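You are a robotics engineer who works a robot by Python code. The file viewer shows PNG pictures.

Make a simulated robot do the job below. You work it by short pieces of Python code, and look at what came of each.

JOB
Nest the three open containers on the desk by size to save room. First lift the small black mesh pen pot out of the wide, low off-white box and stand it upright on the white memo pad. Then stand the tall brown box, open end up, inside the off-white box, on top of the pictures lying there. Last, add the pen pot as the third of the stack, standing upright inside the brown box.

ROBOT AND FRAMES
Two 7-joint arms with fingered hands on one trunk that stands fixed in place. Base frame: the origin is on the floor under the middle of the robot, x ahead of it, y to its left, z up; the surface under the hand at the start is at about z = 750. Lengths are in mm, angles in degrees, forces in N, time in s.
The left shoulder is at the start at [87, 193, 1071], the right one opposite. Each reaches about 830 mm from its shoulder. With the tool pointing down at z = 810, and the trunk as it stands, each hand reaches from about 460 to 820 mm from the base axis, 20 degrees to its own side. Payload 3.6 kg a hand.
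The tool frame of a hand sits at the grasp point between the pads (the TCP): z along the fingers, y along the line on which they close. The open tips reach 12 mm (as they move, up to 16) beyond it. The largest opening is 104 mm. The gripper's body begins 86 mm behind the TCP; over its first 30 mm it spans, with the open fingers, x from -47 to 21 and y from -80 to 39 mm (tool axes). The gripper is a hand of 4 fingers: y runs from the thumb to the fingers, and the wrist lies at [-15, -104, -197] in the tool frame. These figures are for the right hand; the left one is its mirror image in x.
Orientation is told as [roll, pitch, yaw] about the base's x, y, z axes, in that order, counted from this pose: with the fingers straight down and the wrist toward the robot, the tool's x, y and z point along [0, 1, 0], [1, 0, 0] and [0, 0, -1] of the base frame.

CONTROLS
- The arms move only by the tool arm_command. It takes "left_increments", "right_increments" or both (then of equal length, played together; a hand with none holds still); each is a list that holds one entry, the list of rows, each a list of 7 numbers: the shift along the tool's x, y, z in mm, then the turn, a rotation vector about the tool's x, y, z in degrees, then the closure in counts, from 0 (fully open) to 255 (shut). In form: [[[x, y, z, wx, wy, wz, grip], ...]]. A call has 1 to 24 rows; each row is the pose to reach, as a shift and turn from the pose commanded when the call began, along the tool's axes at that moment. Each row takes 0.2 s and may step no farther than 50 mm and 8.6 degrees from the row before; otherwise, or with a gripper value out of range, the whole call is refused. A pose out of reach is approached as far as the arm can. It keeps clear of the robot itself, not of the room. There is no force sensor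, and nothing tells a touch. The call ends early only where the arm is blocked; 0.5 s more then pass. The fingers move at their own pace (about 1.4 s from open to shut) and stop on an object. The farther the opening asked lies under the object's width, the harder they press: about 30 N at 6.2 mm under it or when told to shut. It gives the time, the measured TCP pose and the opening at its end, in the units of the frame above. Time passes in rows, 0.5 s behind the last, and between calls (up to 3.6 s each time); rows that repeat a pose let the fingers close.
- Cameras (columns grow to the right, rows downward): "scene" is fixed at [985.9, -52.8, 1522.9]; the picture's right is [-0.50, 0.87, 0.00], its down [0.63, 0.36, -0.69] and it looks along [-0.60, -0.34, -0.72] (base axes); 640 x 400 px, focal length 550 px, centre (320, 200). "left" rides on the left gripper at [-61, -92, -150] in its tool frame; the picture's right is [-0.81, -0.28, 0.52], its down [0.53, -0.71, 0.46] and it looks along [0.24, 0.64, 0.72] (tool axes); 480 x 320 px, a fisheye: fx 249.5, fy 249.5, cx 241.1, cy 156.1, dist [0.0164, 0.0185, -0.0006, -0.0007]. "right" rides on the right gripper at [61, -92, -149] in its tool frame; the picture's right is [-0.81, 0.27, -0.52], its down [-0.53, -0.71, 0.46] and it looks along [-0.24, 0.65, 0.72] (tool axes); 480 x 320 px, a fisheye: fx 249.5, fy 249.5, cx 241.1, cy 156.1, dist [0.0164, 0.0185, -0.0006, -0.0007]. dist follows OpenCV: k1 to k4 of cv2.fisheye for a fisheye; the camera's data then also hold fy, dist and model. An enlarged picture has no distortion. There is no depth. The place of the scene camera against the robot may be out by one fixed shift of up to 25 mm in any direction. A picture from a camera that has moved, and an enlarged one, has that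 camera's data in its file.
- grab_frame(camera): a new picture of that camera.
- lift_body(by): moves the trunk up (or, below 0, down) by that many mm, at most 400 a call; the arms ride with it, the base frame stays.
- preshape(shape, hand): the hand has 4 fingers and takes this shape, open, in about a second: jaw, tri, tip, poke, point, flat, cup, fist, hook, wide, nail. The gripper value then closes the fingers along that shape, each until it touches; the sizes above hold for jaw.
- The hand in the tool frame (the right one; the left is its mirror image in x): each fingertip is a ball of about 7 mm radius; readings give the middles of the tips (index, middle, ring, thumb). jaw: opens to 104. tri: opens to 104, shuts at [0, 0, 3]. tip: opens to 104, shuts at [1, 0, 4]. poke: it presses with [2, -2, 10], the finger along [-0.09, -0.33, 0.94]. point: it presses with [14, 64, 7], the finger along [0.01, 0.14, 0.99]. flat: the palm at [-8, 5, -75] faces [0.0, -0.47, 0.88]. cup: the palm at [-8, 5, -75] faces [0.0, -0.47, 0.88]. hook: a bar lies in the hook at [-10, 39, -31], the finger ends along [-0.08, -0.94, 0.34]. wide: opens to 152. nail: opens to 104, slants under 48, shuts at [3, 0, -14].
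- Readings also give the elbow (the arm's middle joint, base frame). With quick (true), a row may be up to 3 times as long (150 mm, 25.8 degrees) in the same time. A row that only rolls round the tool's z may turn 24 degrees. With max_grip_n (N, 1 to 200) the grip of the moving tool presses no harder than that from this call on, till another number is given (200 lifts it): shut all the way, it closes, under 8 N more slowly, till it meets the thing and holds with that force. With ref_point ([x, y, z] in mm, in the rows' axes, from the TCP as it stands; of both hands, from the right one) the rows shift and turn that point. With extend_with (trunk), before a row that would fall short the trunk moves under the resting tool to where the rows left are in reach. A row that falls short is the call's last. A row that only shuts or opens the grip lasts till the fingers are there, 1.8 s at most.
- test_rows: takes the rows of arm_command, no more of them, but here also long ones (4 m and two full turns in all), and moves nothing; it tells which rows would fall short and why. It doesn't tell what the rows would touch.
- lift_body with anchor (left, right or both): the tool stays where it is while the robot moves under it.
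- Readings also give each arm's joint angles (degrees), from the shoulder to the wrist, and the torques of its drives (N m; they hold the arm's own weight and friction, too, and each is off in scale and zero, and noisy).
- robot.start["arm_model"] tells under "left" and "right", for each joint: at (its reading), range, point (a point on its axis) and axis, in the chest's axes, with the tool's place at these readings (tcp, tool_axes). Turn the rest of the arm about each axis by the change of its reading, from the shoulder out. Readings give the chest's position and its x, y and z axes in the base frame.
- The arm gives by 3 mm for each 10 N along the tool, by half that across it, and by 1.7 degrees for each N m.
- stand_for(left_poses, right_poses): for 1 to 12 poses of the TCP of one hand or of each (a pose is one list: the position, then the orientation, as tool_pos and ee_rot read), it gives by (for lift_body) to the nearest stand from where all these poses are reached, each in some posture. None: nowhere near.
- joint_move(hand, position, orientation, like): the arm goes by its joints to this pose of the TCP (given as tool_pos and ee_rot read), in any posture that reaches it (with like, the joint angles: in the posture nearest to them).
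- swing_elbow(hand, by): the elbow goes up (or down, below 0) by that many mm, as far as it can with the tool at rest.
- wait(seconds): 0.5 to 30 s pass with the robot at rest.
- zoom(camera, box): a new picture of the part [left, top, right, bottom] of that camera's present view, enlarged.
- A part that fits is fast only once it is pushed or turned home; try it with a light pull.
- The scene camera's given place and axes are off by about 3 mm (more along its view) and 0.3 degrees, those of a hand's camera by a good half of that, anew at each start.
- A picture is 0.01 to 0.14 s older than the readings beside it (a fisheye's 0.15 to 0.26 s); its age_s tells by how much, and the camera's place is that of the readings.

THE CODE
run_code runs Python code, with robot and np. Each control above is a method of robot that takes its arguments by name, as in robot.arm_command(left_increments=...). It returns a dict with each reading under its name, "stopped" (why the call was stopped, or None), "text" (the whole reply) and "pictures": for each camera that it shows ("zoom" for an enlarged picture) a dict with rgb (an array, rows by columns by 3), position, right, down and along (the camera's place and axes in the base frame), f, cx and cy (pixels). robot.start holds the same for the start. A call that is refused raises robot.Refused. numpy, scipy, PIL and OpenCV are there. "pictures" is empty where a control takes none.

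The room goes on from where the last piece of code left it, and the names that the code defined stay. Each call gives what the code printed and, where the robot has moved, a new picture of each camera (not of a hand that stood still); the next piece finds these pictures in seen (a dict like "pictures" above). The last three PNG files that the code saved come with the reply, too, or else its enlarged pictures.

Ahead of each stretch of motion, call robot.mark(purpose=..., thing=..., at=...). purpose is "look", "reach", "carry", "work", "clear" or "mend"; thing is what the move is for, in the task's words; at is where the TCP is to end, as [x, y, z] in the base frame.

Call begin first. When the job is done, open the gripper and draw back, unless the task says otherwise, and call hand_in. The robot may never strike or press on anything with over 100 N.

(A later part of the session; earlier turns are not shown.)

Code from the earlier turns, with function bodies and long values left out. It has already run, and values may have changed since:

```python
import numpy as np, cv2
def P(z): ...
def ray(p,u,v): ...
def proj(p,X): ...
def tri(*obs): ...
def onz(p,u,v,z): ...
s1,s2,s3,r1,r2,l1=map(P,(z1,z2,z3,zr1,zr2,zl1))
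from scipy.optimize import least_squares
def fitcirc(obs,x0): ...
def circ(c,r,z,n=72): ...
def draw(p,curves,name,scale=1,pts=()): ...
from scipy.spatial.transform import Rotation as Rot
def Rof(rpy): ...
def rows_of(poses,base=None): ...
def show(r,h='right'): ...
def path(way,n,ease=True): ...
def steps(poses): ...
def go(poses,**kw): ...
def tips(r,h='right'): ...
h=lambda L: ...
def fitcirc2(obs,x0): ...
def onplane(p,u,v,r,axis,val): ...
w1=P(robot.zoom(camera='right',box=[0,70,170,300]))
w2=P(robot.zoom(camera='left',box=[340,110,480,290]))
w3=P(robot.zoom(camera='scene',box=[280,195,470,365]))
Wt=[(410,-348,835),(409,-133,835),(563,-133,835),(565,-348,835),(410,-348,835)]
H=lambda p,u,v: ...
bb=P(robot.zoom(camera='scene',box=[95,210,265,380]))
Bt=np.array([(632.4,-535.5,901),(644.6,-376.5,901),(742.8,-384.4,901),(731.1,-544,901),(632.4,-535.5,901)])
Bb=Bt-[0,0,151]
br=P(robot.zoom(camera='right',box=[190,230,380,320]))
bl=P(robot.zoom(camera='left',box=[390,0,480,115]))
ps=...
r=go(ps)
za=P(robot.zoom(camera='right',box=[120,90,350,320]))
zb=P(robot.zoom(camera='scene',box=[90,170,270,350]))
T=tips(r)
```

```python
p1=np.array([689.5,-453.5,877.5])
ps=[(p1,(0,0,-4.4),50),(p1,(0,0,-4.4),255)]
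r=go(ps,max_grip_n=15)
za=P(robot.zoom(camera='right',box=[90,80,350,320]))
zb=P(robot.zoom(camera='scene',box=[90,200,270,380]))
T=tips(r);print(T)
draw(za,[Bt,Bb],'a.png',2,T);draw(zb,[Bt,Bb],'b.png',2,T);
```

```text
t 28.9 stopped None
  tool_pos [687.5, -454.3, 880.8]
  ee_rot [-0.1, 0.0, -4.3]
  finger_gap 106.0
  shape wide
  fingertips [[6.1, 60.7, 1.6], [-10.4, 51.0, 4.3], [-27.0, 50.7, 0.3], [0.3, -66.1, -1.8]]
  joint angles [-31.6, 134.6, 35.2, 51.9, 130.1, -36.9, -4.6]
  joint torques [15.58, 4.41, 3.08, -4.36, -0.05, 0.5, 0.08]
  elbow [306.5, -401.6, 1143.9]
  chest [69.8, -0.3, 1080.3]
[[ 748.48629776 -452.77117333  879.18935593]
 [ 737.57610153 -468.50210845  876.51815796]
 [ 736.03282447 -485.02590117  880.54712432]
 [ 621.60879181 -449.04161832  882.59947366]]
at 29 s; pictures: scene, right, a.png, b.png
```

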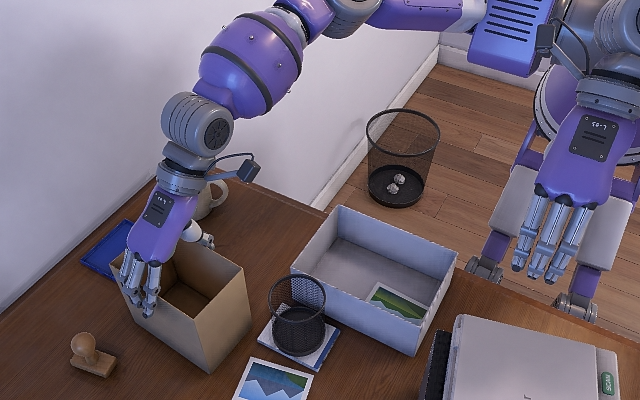

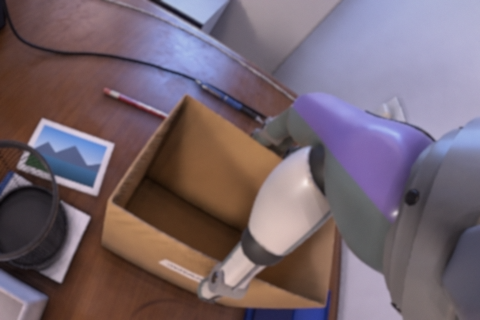

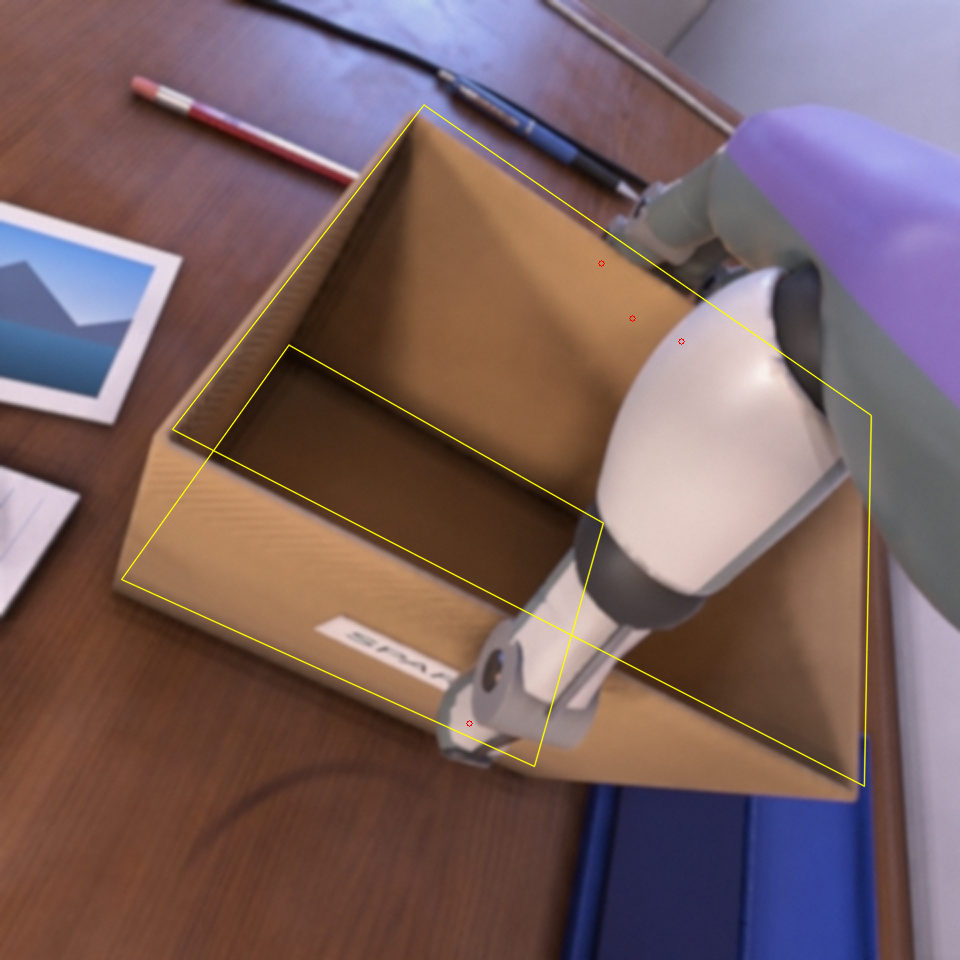

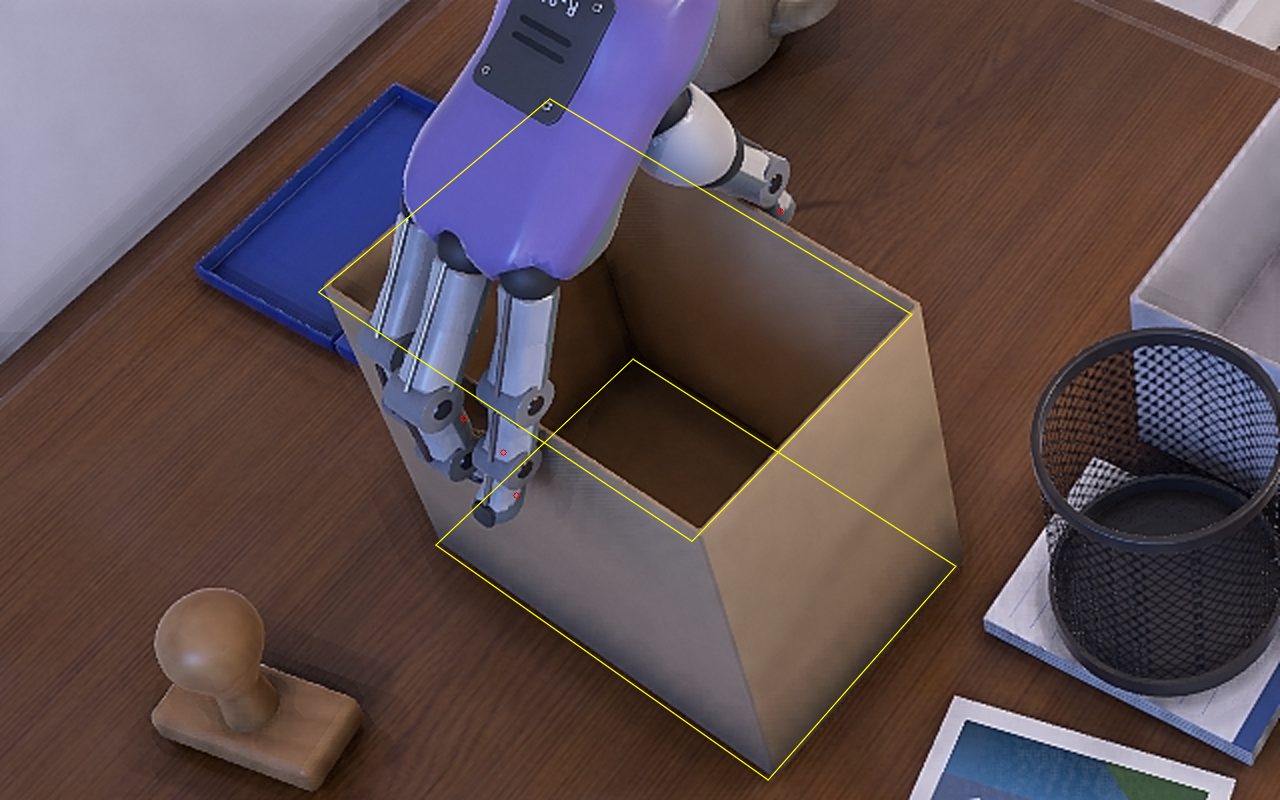

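```python
q1=P(robot.zoom(camera='right',box=[175,235,265,320]))
q2=P(robot.zoom(camera='scene',box=[115,240,185,320]))
q3=P(robot.zoom(camera='left',box=[410,0,480,70]))
for p,n in ((q1,'a.png'),(q2,'b.png'),(q3,'c.png')): draw(p,[],n,2,T)
```

```text
at 29 s; pictures: a.png, b.png, c.png
```

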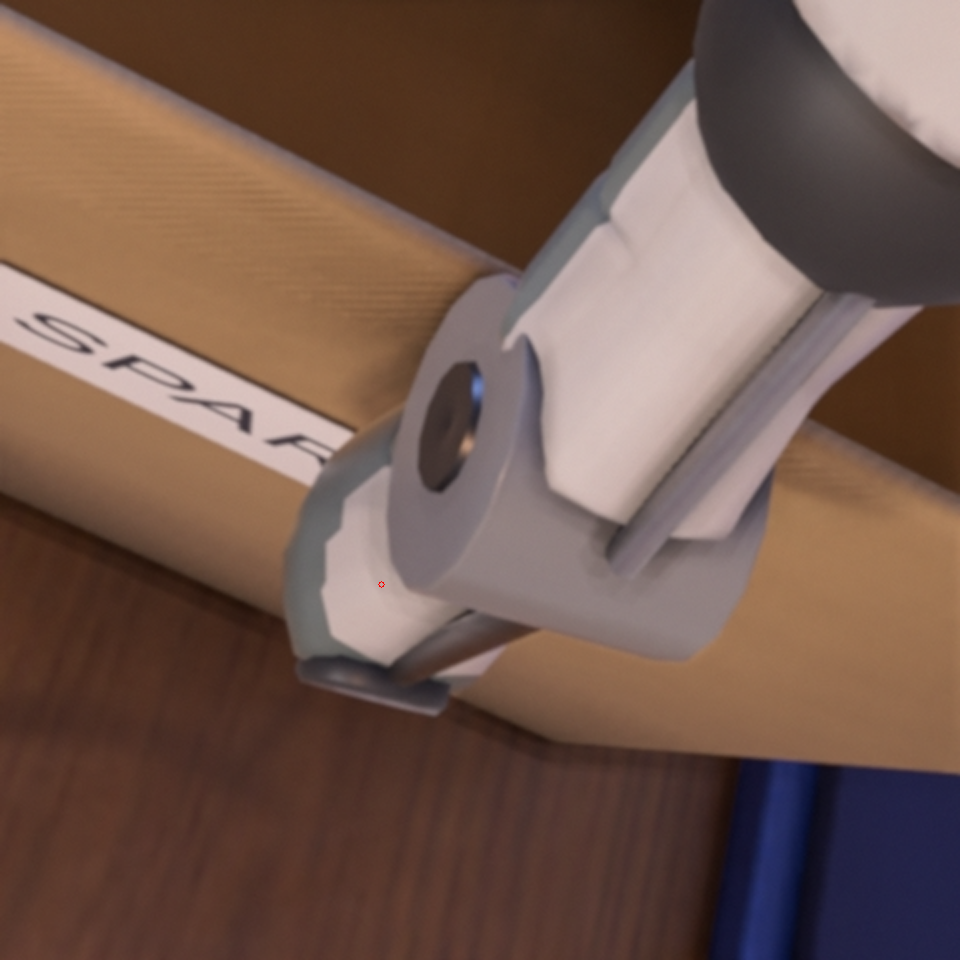

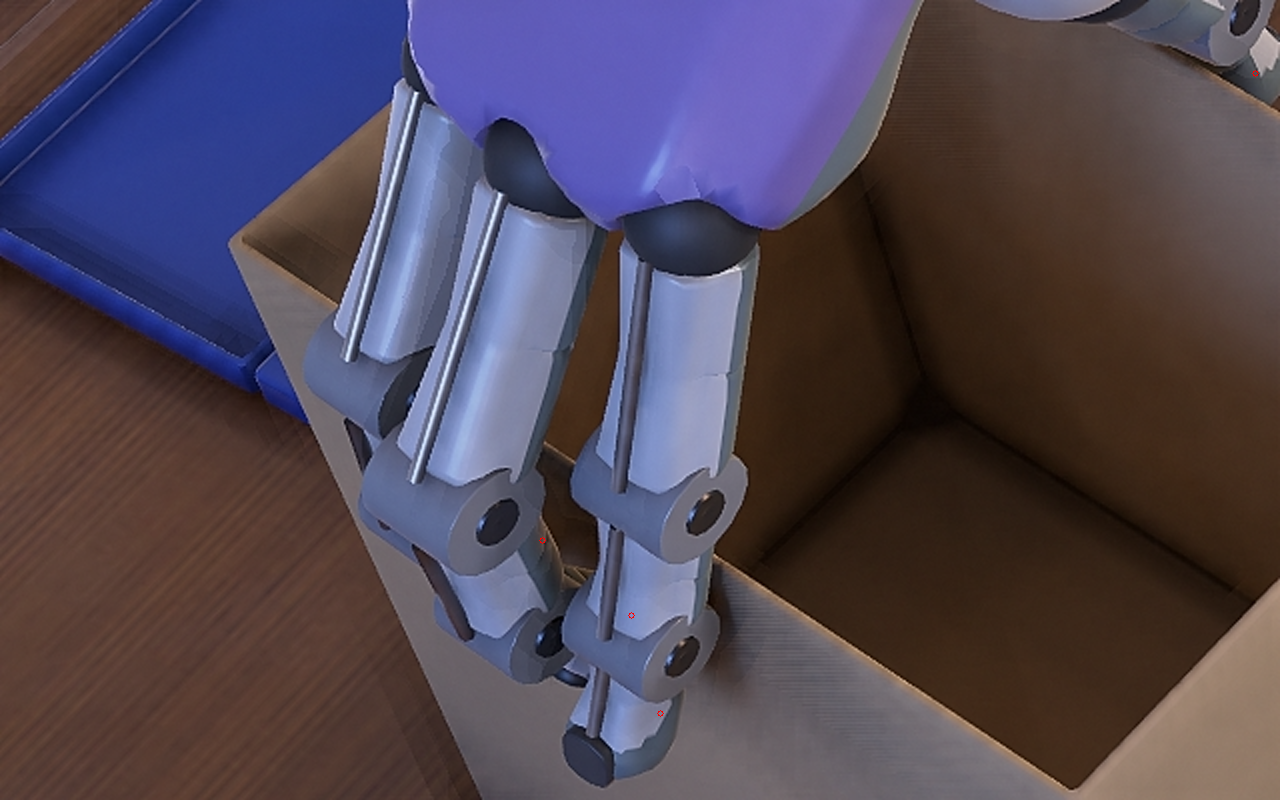

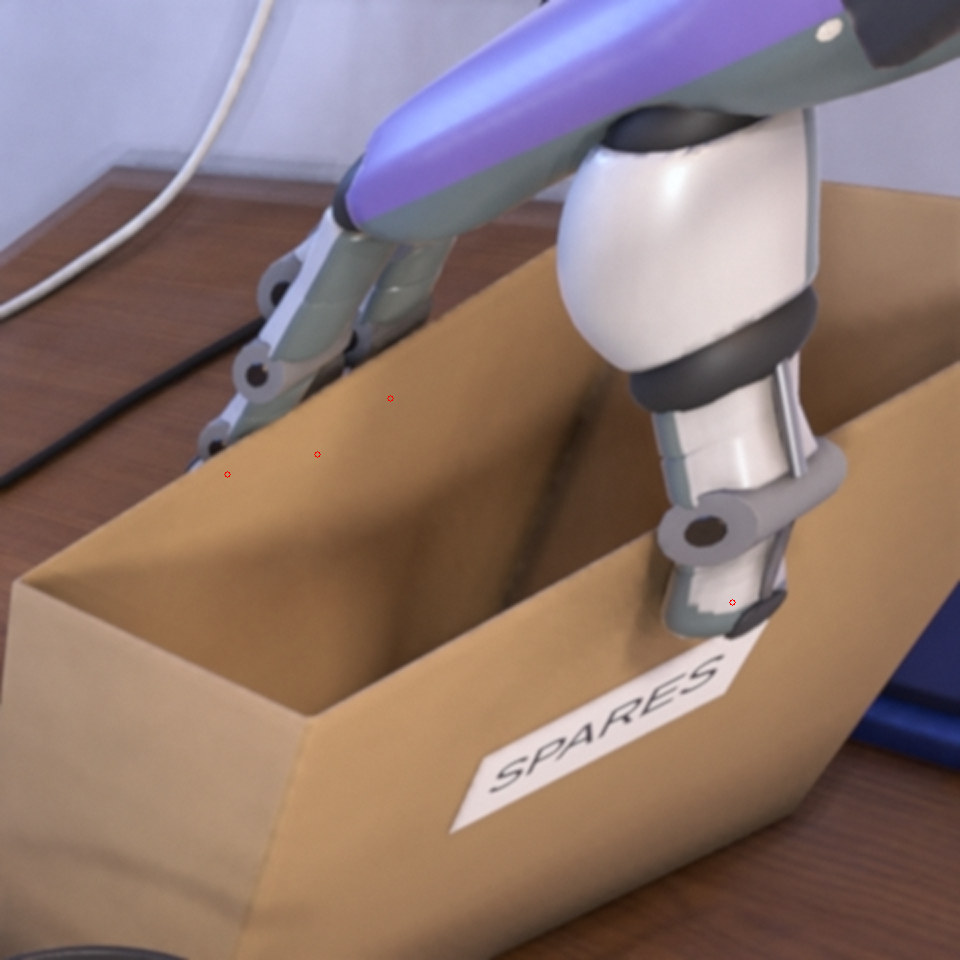

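```python
robot.mark(purpose='carry',thing='tall brown box',at=[503,-223,886])
ref_za=za
ps=path([((689.5,-453.5,900),(0,0,-4.4),255)],5)
r=go(ps)
za=P(robot.zoom(camera='right',box=[90,80,350,320]))
zb=P(robot.zoom(camera='scene',box=[90,200,270,380]))
q3=P(robot.zoom(camera='left',box=[390,0,480,115]))
T=tips(r);print(T)
dz=np.array([-3,1,r['right_tool_pos'][2]-880.8])
draw(za,[Bt+dz,Bb+dz],'a.png',2,T);draw(zb,[Bt+dz,Bb+dz],'b.png',2,T);draw(q3,[Bt+dz,Bb+dz],'c.png',2,T);
```

```text
t 30.4 stopped None
  tool_pos [689.5, -453.9, 902.6]
  ee_rot [-0.1, 0.1, -4.3]
  finger_gap 87.8
  shape wide
  fingertips [[6.2, 55.0, 4.3], [-11.3, 50.3, 4.2], [-27.1, 50.1, 1.0], [2.0, -57.5, 1.1]]
  joint angles [-29.5, 134.9, 35.6, 51.1, 129.9, -39.9, -4.6]
  joint torques [16.92, 5.33, 3.97, -4.72, 0.08, 0.81, 0.03]
  elbow [302.7, -402.1, 1148.1]
  chest [69.9, -0.4, 1080.3]
[[ 744.80190089 -451.84820495  898.19319902]
 [ 738.80325247 -468.94636177  898.33194496]
 [ 737.42518974 -484.68172019  901.55986042]
 [ 632.3098349  -447.5961326   901.59686908]]
at 30 s; pictures: scene, right, a.png, b.png, c.png
```

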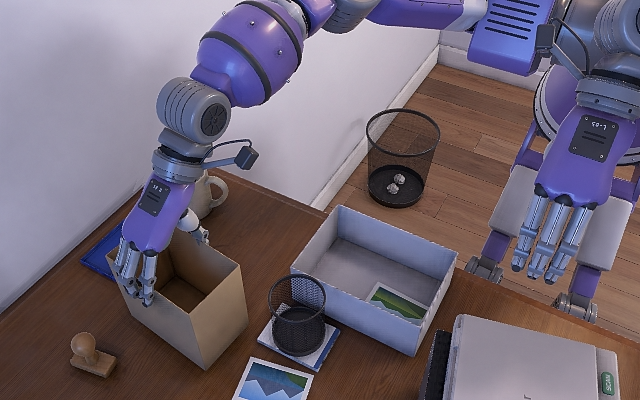

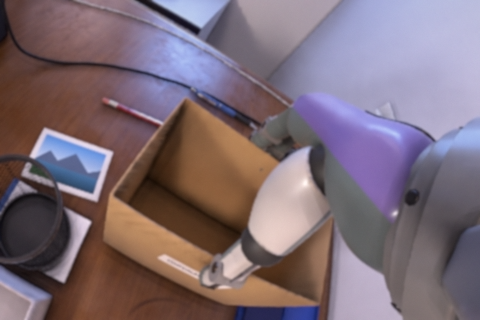

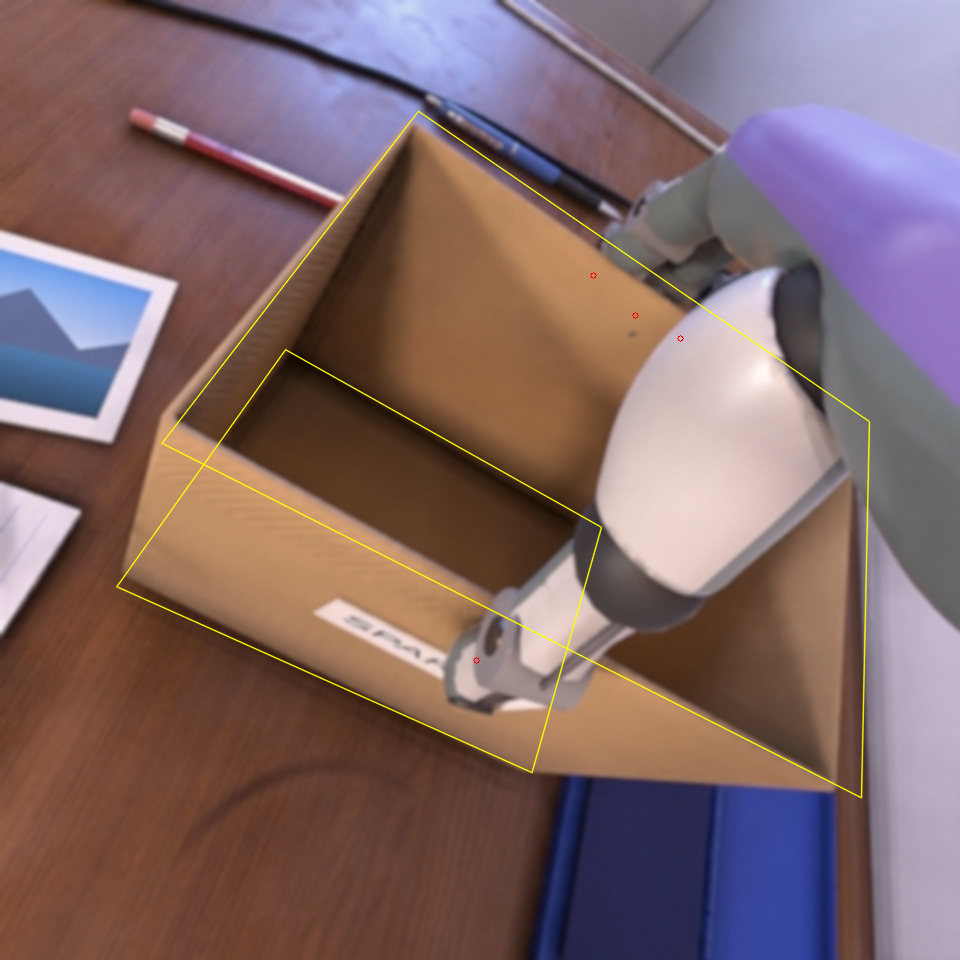

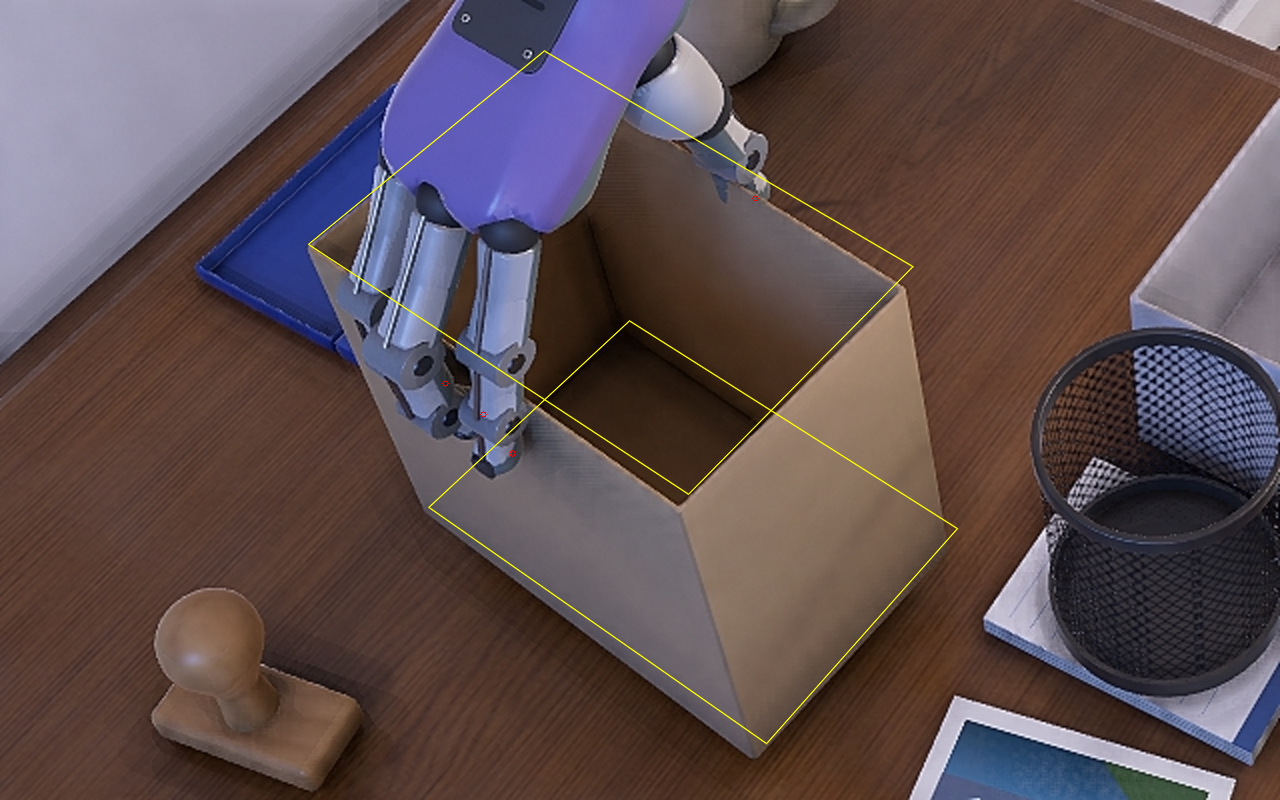

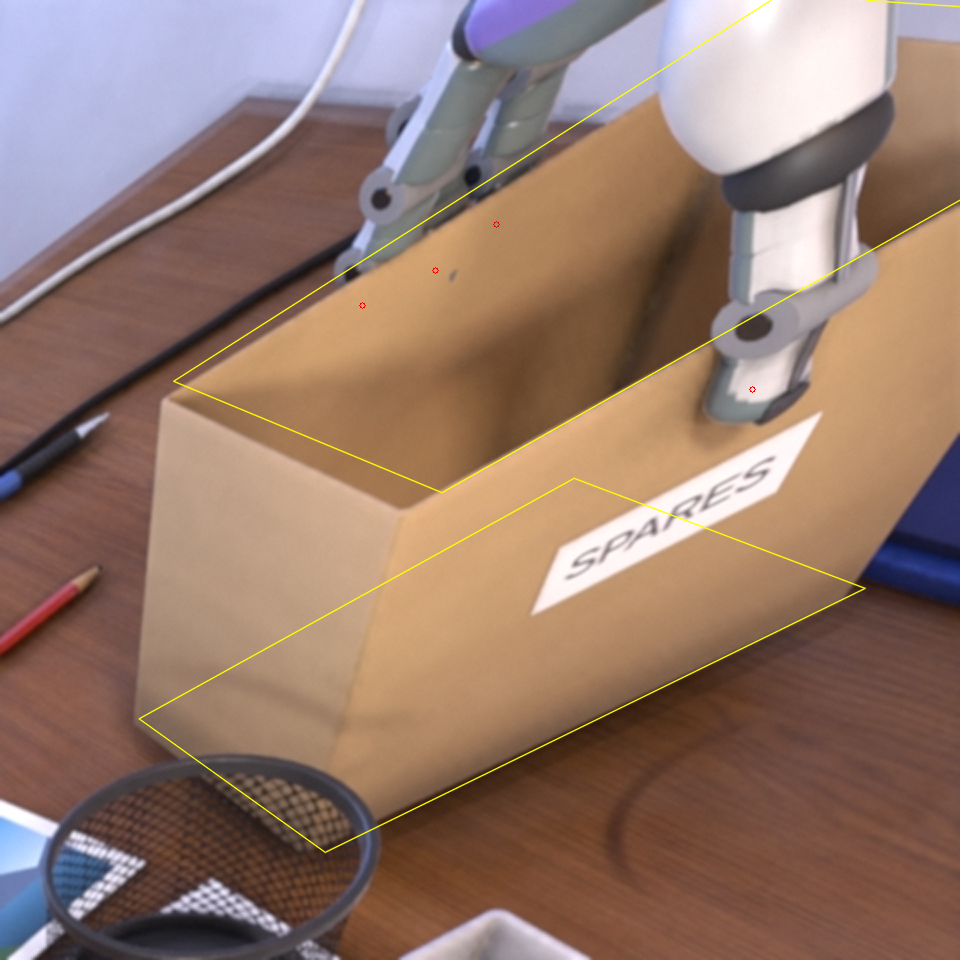

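```python
def boxpts(x,dims):
    W,L,Hh=dims
    Rm=Rot.from_euler('xyz',x[3:6],degrees=True).as_matrix()
    d={}
    for a,sx in (('n',-1),('f',1)):
        for b,sy in (('+',1),('-',-1)):
            for c,sz in (('t',0),('b',-1)):
                d[c+a+b]=x[:3]+Rm@np.array([sx*W/2,sy*L/2,sz*Hh])
    return d
def fitbox(obs,x0,dims=None):
    def res(x):
        d=boxpts(x,dims if dims is not None else x[6:9]);out=[]
        for p,pts in obs:
            for k,(u,v) in pts.items():
                o,dd=ray(p,u/2,v/2);e=d[k]-o
                out+=list(e-dd*(e@dd))
        return out
    s=least_squares(res,x0);return s.x,np.linalg.norm(s.fun.reshape(-1,3),axis=1).round(1)
def boxcurves(x,dims):
    d=boxpts(np.array(x,float),dims)
    return [[d[c+k] for k in ('n+','f+','f-','n-','n+')] for c in 'tb']
obs=[(zb,{'tn+':(905,287),'tf+':(682,507),'tf-':(306,247),'bf+':(755,757),'bf-':(425,512),'bn+':(945,542)}),
(q3,{'tn+':(403,515),'tf+':(162,400),'bf+':(135,722)}),
(za,{'tf+':(413,123),'tn+':(163,415),'tn-':(833,792),'bn+':(124,578)})]
x,e=fitbox(obs,[688,-458,917,0,0,-4.4,99,160,151]);print(x.round(1),e)
d=boxpts(x,x[6:9]);print({k:v.round(1) for k,v in d.items()})
```

```text
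[ 6.869e+02 -4.590e+02  9.171e+02 -7.000e-01 -1.000e-01 -5.600e+00
  9.740e+01  1.605e+02  1.508e+02] [1.6 1.9 1.9 0.3 1.3 2.  1.9 1.2 0.5 0.9 2.3 2.1 1. ]
{'tn+': array([ 646.2, -374.4,  916. ]), 'bn+': array([ 646.3, -376.3,  765.3]), 'tn-': array([ 630.5, -534.1,  918. ]), 'bn-': array([ 630.6, -536.1,  767.3]), 'tf+': array([ 743.2, -383.9,  916.2]), 'bf+': array([ 743.3, -385.8,  765.5]), 'tf-': array([ 727.5, -543.7,  918.2]), 'bf-': array([ 727.6, -545.6,  767.5])}
at 30 s; pictures: none, as the robot has not moved
```

```python
DB=(98.5,160.3,151)
hand_at_fit=(np.array(r['right_tool_pos']),Rof(r['right_ee_rot']));box_at_fit=x[:6].copy()
def box_now(r):
    t0,Ra=hand_at_fit;t1=np.array(r['right_tool_pos']);D=Rof(r['right_ee_rot'])@Ra.T
    Rb=D@Rot.from_euler('xyz',box_at_fit[3:6],degrees=True).as_matrix()
    return np.r_[t1+D@(box_at_fit[:3]-t0),Rot.from_matrix(Rb).as_euler('xyz',degrees=True)]
robot.mark(purpose='carry',thing='tall brown box',at=[502,-221,892])
ps=path([((686,-454,972),(0,0,-4.4),255),((648,-426,1015),(0.2,0,-3),255),((535,-283,1015),(0.6,0,0.8),255),((504,-226,990),(0.7,0,1.7),255),((502,-221,975),(0.7,0,1.7),255)],22)
print(np.array([[*p[0],p[1][2]] for p in ps]).round());print(steps(ps))
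t=robot.test_rows(right_increments=[rows_of(ps)])['text'];print(t)
if t.startswith('every row'):
    r=go(ps)
    za=P(robot.zoom(camera='right',box=[70,70,350,320]))
    zb=P(robot.zoom(camera='scene',box=[280,140,480,365]))
    q3=P(robot.zoom(camera='left',box=[340,100,480,300]))
    xb=box_now(r);print(xb.round(1))
    xf=xb.copy();xf[2]=755.5+151
    C=boxcurves(xb,DB)+boxcurves(xf,DB)[1:]
    draw(za,C,'a.png',2);draw(zb,C,'b.png',2);draw(q3,C,'c.png',2);
```

```text
[[ 6.890e+02 -4.540e+02  9.090e+02 -4.000e+00]
 [ 6.890e+02 -4.540e+02  9.210e+02 -4.000e+00]
 [ 6.890e+02 -4.540e+02  9.360e+02 -4.000e+00]
 [ 6.880e+02 -4.540e+02  9.510e+02 -4.000e+00]
 [ 6.860e+02 -4.540e+02  9.680e+02 -4.000e+00]
 [ 6.820e+02 -4.520e+02  9.840e+02 -4.000e+00]
 [ 6.680e+02 -4.420e+02  1.003e+03 -4.000e+00]
 [ 6.520e+02 -4.290e+02  1.014e+03 -3.000e+00]
 [ 6.370e+02 -4.160e+02  1.015e+03 -3.000e+00]
 [ 6.220e+02 -4.000e+02  1.015e+03 -2.000e+00]
 [ 6.060e+02 -3.810e+02  1.015e+03 -2.000e+00]
 [ 5.900e+02 -3.610e+02  1.015e+03 -1.000e+00]
 [ 5.740e+02 -3.410e+02  1.015e+03 -0.000e+00]
 [ 5.600e+02 -3.210e+02  1.015e+03  0.000e+00]
 [ 5.470e+02 -3.010e+02  1.015e+03  0.000e+00]
 [ 5.350e+02 -2.840e+02  1.015e+03  1.000e+00]
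 [ 5.250e+02 -2.660e+02  1.013e+03  1.000e+00]
 [ 5.160e+02 -2.490e+02  1.007e+03  1.000e+00]
 [ 5.090e+02 -2.360e+02  9.990e+02  2.000e+00]
 [ 5.050e+02 -2.270e+02  9.920e+02  2.000e+00]
 [ 5.030e+02 -2.230e+02  9.830e+02  2.000e+00]
 [ 5.020e+02 -2.210e+02  9.750e+02  2.000e+00]]
[(9.2, 0.0), (12.2, 0.0), (14.4, 0.0), (15.7, 0.0), (16.1, 0.0), (17.7, 0.1), (24.7, 0.5), (24.2, 0.6), (19.9, 0.5), (22.3, 0.5), (24.3, 0.6), (25.4, 0.5), (25.6, 0.5), (24.9, 0.5), (23.3, 0.4), (21.0, 0.4), (20.6, 0.3), (20.4, 0.3), (16.8, 0.2), (11.9, 0.1), (9.4, 0.0), (8.8, 0.0)]
every row is in reach
right fingertips at the last pose, as now bent (base frame): [[557.0, -213.0, 972.0], [553.0, -231.0, 972.0], [553.0, -247.0, 976.0], [446.0, -222.0, 975.0]]
t 35.2 stopped None
  tool_pos [503.5, -221.0, 976.4]
  ee_rot [0.9, 0.1, 1.8]
  finger_gap 88.5
  shape wide
  fingertips [[6.2, 55.0, 4.3], [-10.8, 48.9, 3.7], [-27.1, 49.3, 0.8], [0.8, -57.0, 2.5]]
  joint angles [13.9, 132.4, 24.3, 124.2, 88.2, -43.7, 63.3]
  joint torques [9.62, 5.83, 4.77, -4.76, -0.44, 0.56, 0.05]
  elbow [189.0, -412.9, 1268.8]
  chest [70.7, -0.7, 1082.8]
[ 5.014e+02 -2.266e+02  9.908e+02  3.000e-01 -1.000e-01  5.000e-01]
at 35 s; pictures: scene, right, a.png, b.png, c.png
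```

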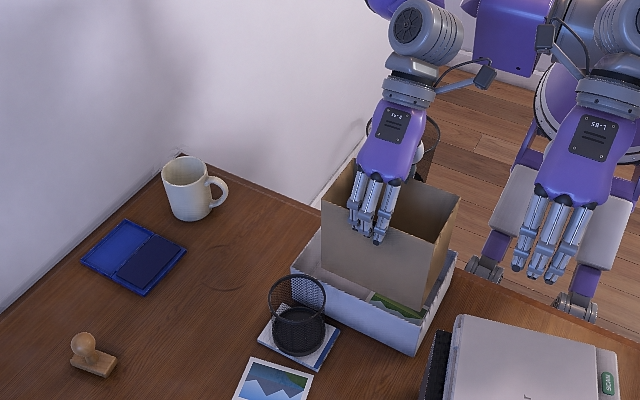

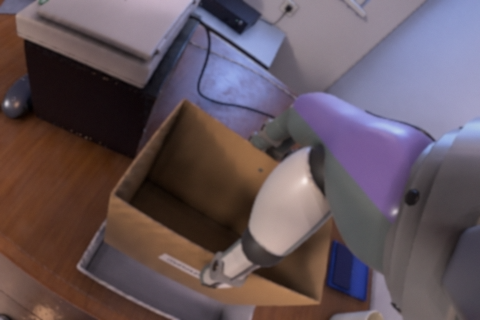

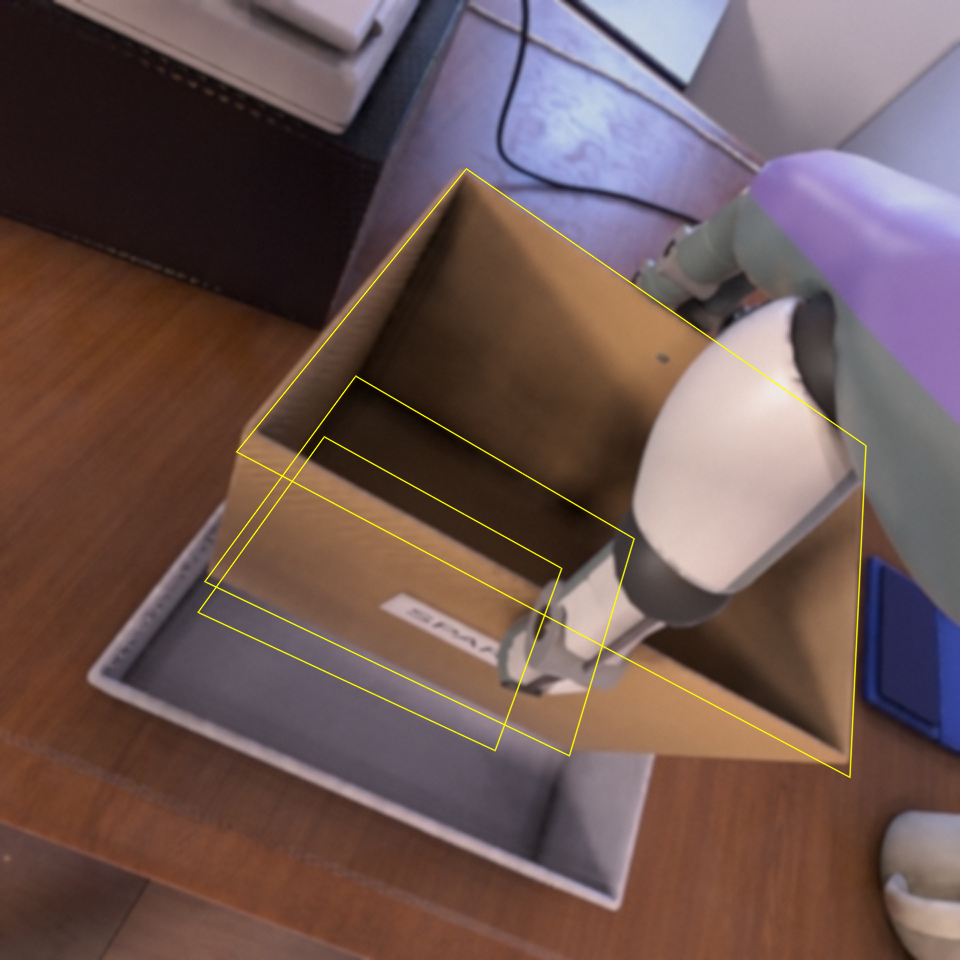

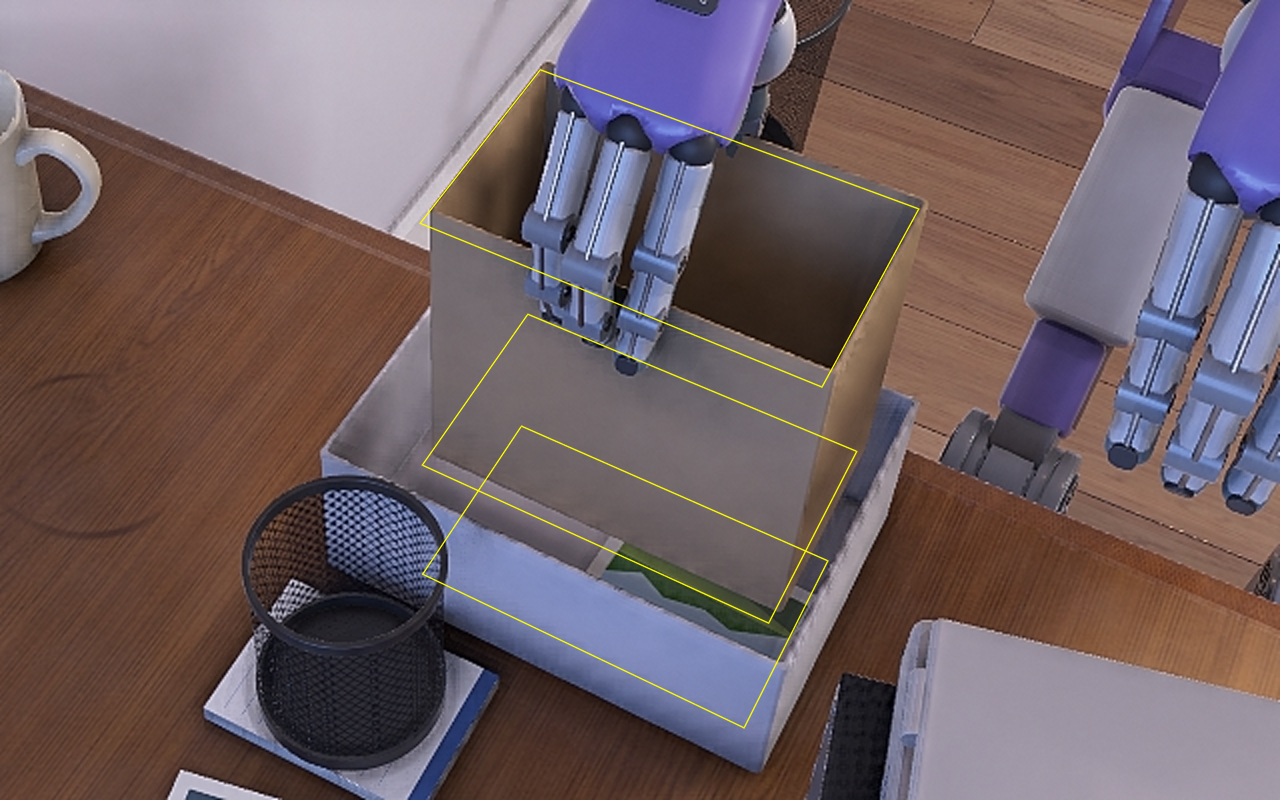

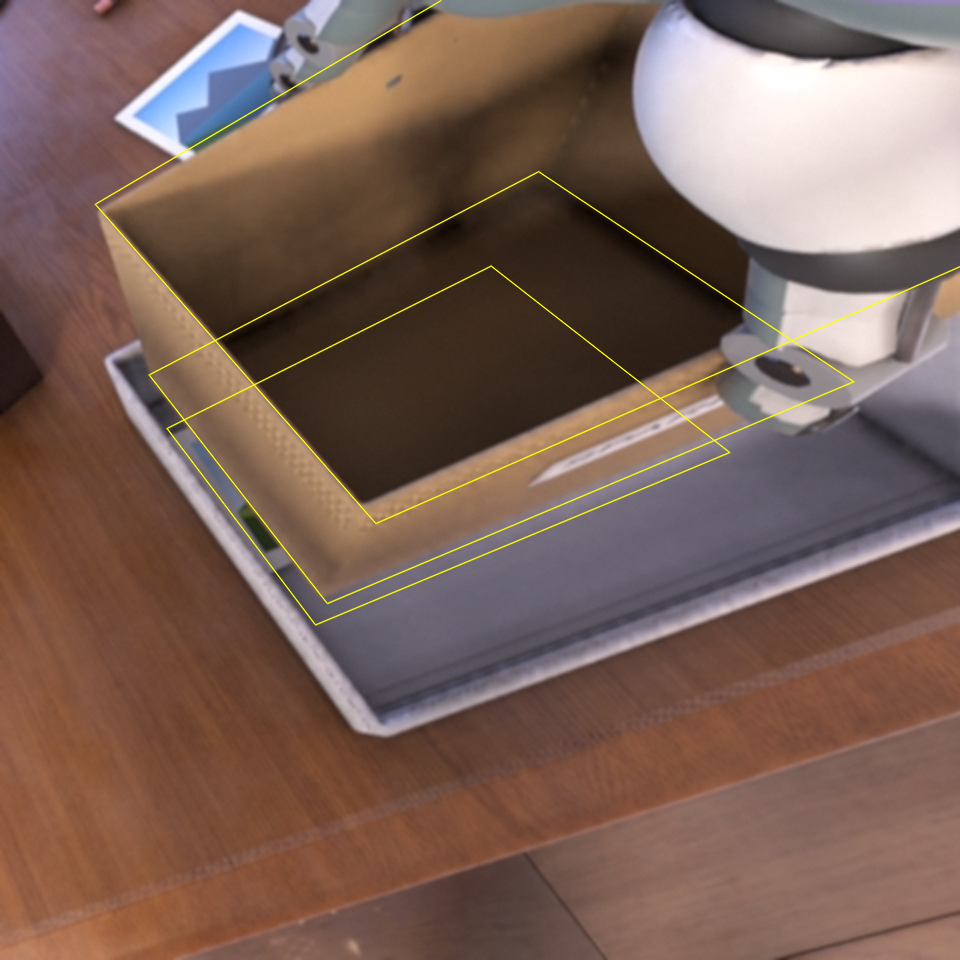

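```python
obs_prev=obs
obs2=[(zb,{'tn+':(926,199),'tf+':(831,372),'tf-':(429,212),'tn-':(546,63),'bf+':(782,613),'bf-':(434,457)}),
(q3,{'tf+':(99,210),'tn+':(352,512),'bn+':(328,597)}),
(za,{'tf+':(464,176),'tn+':(242,433),'tn-':(848,764),'bn+':(210,576),'bn-':(572,750)})]
dbl=lambda D:{k:(2*u,2*v) for k,(u,v) in D.items()}
obs0=[(s2,dbl({'tn-':(269,44),'tn+':(432,141),'tf+':(333,243),'tf-':(165,131),'bn+':(452,259),'bf+':(366,353),'bf-':(217,247)})),(r2,dbl({'tn+':(222,187),'tf+':(269,128),'bn+':(155,285),'bn-':(287,380)}))]
obsW=[(w3,{'tn+':(1031,272),'tf+':(853,625),'tn-':(467,42),'bf+':(823,764)}),(zb,{'tn+':(916,399),'tf-':(321,452),'bf+':(759,772)}),
(w1,{'tn+':(210,47),'tf+':(787,141),'tf-':(835,696)}),(w2,{'tn+':(385,779),'tf+':(71,356),'tf-':(643,51)}),
(za,{'tn+':(88,680),'tn-':(618,909)}),(q3,{'tn+':(385,736),'tf+':(104,357)})]
stat=[[(s3,158,256),(r2,146,238),(l1,182,28)],[(s3,366,318),(r2,42,192),(l1,113,86)],[(s3,179,197),(r2,141,256),(l1,208,35)],[H(w1,482,461),H(w2,516,496),H(w3,654,408)]]
def camid(p):
    if abs(p['position'][0]-985.9)<1: return 0
    return 2 if p['right'][2]<0 else 1
def cray(p,u,v,c):
    i=camid(p);M=np.stack([p['right'],p['down'],p['along']],1)
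    o,d=ray(p,u,v);cc=c[6*i:6*i+6]
    return o+M@cc[:3], M@Rot.from_rotvec(np.radians(cc[3:])).as_matrix()@np.linalg.solve(M,d)
def resBA(z):
    c=z[:18];dims=z[18:21];wd=z[21:24];out=[]
    def add(X,p,u,v):
        o,d=cray(p,u,v,c);d=d/np.linalg.norm(d);e=X-o;out.extend((e-d*(e@d))/0.7)
    for j,(O,dm) in enumerate(((obs0,dims),(obs_prev,dims),(obs2,dims),(obsW,wd))):
        x=z[24+6*j:30+6*j];D=boxpts(x,dm)
        for p,pts in O:
            for k,(u,v) in pts.items(): add(D[k],p,u/2,v/2)
        if j in (0,3): out.extend(x[3:5]/0.05)
    out.append((z[26]-dims[2]-750)/2);out.append((z[26]-dims[2]-(z[44]-wd[2]))/0.2)
    for j,L in enumerate(stat):
        for p,u,v in L: add(z[48+3*j:51+3*j],p,u,v)
    out.extend(c/np.array([12,12,12,.3,.3,.3]+[1.7,1.7,1.7,.17,.17,.17]*2))
    return np.array(out)
z0=np.r_[np.zeros(18),97,160,151,153,215,85,688,-459,901,0,0,-4.4,x[:6],xb,490,-240,835,0,0,0.4,688,-347,752,667,-250,752,660,-352,759,473,-238,756]
s=least_squares(resBA,z0);zz=s.x;CAM=zz[:18]
np.set_printoptions(suppress=True)
print('cams',CAM.reshape(3,6).round(2));print('brown dims',zz[18:21].round(1),'white dims',zz[21:24].round(1));print(zz[24:48].reshape(4,6).round(1));print(zz[48:].reshape(-1,3).round(1));print('rms',np.sqrt(np.mean(s.fun**2))*0.7)
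print({k:v.round(1) for k,v in boxpts(zz[36:42],zz[18:21]).items() if k[0]=='b'})
print({k:v.round(1) for k,v in boxpts(zz[42:48],zz[21:24]).items() if k[0]=='t'})
```

```text
cams [[-3.11 14.48 14.32  0.68  0.27  0.33]
 [-1.52 -0.73  1.26  0.14 -0.18 -0.  ]
 [-0.97 -0.46  0.51  0.02 -0.04  0.17]]
brown dims [ 95.3 156.9 148.1] white dims [152.7 211.9  83.7]
[[ 688.  -455.1  900.2   -0.    -0.    -4.9]
 [ 686.8 -454.7  917.    -0.8    0.2   -5.8]
 [ 503.3 -223.3  989.7    0.     0.5    0.4]
 [ 491.3 -239.6  835.8    0.    -0.     0. ]]
[[ 686.6 -343.9  754.7]
 [ 666.4 -248.1  754.7]
 [ 660.  -349.8  760.8]
 [ 472.2 -237.5  757.1]]
rms 0.48079499708525447
{'bn+': array([ 453.8, -145.1,  842.1]), 'bn-': array([ 454.9, -302. ,  842.1]), 'bf+': array([ 549.1, -144.5,  841.3]), 'bf-': array([ 550.2, -301.3,  841.3])}
{'tn+': array([ 414.9, -133.7,  835.8]), 'tn-': array([ 415. , -345.6,  835.8]), 'tf+': array([ 567.6, -133.6,  835.8]), 'tf-': array([ 567.7, -345.5,  835.8])}
at 35 s; pictures: none, as the robot has not moved
```

```python
def cor(p):
    i=camid(p);M=np.stack([p['right'],p['down'],p['along']],1);cc=CAM[6*i:6*i+6]
    M2=M@Rot.from_rotvec(np.radians(cc[3:])).as_matrix()
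    q=dict(p);q.update(position=np.array(p['position'])+M@cc[:3],right=M2[:,0],down=M2[:,1],along=M2[:,2]);return q
def Z(cam,box): return cor(P(robot.zoom(camera=cam,box=box)))
DB=tuple(zz[18:21]);DW=tuple(zz[21:24]);XW=zz[42:48].copy()
hand_at_fit=(np.array(r['right_tool_pos']),Rof(r['right_ee_rot']));box_at_fit=zz[36:42].copy()
robot.mark(purpose='carry',thing='tall brown box',at=[500,-223,890])
ps=path([((500.5,-223,950),(0.7,-0.2,1.5),255),((500.5,-223,897),(0.7,-0.3,1.4),255)],8)
pe=np.array([500.5,-223,888.])
ps+=[(np.array([500.5,-223,892.]),(0.7,-0.3,1.4),255),(pe,(0.7,-0.3,1.4),255)]
print(steps(ps))
r=go(ps)
za=Z('right',[70,70,350,320]);zb=Z('scene',[280,170,480,365]);q3=Z('left',[340,100,480,300])
xb=box_now(r);print(xb.round(1))
C=boxcurves(xb,DB)+boxcurves(XW,DW)[:1]
draw(za,C,'a.png',2);draw(zb,C,'b.png',2);draw(q3,C,'c.png',2);
```

```text
[(5.6, 0.1), (9.2, 0.1), (11.5, 0.1), (12.7, 0.1), (12.7, 0.0), (11.6, 0.0), (9.2, 0.0), (5.6, 0.0), (5.0, 0.0), (4.0, 0.0)]
t 37.5 stopped None
  tool_pos [499.9, -223.1, 890.8]
  ee_rot [0.6, -0.3, 1.4]
  finger_gap 89.5
  shape wide
  fingertips [[5.3, 55.3, 3.8], [-11.5, 49.3, 4.6], [-27.1, 49.3, 0.8], [0.3, -56.5, 0.7]]
  joint angles [1.5, 130.9, 22.4, 128.6, 63.1, -40.9, 82.7]
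  joint torques [9.8, 5.04, 3.85, -2.33, -0.25, 0.32, 0.07]
  elbow [221.9, -419.6, 1236.0]
  chest [70.2, -0.6, 1082.9]
[ 499.6 -225.3  904.2   -0.3    0.1   -0. ]
at 38 s; pictures: scene, right, a.png, b.png, c.png
```

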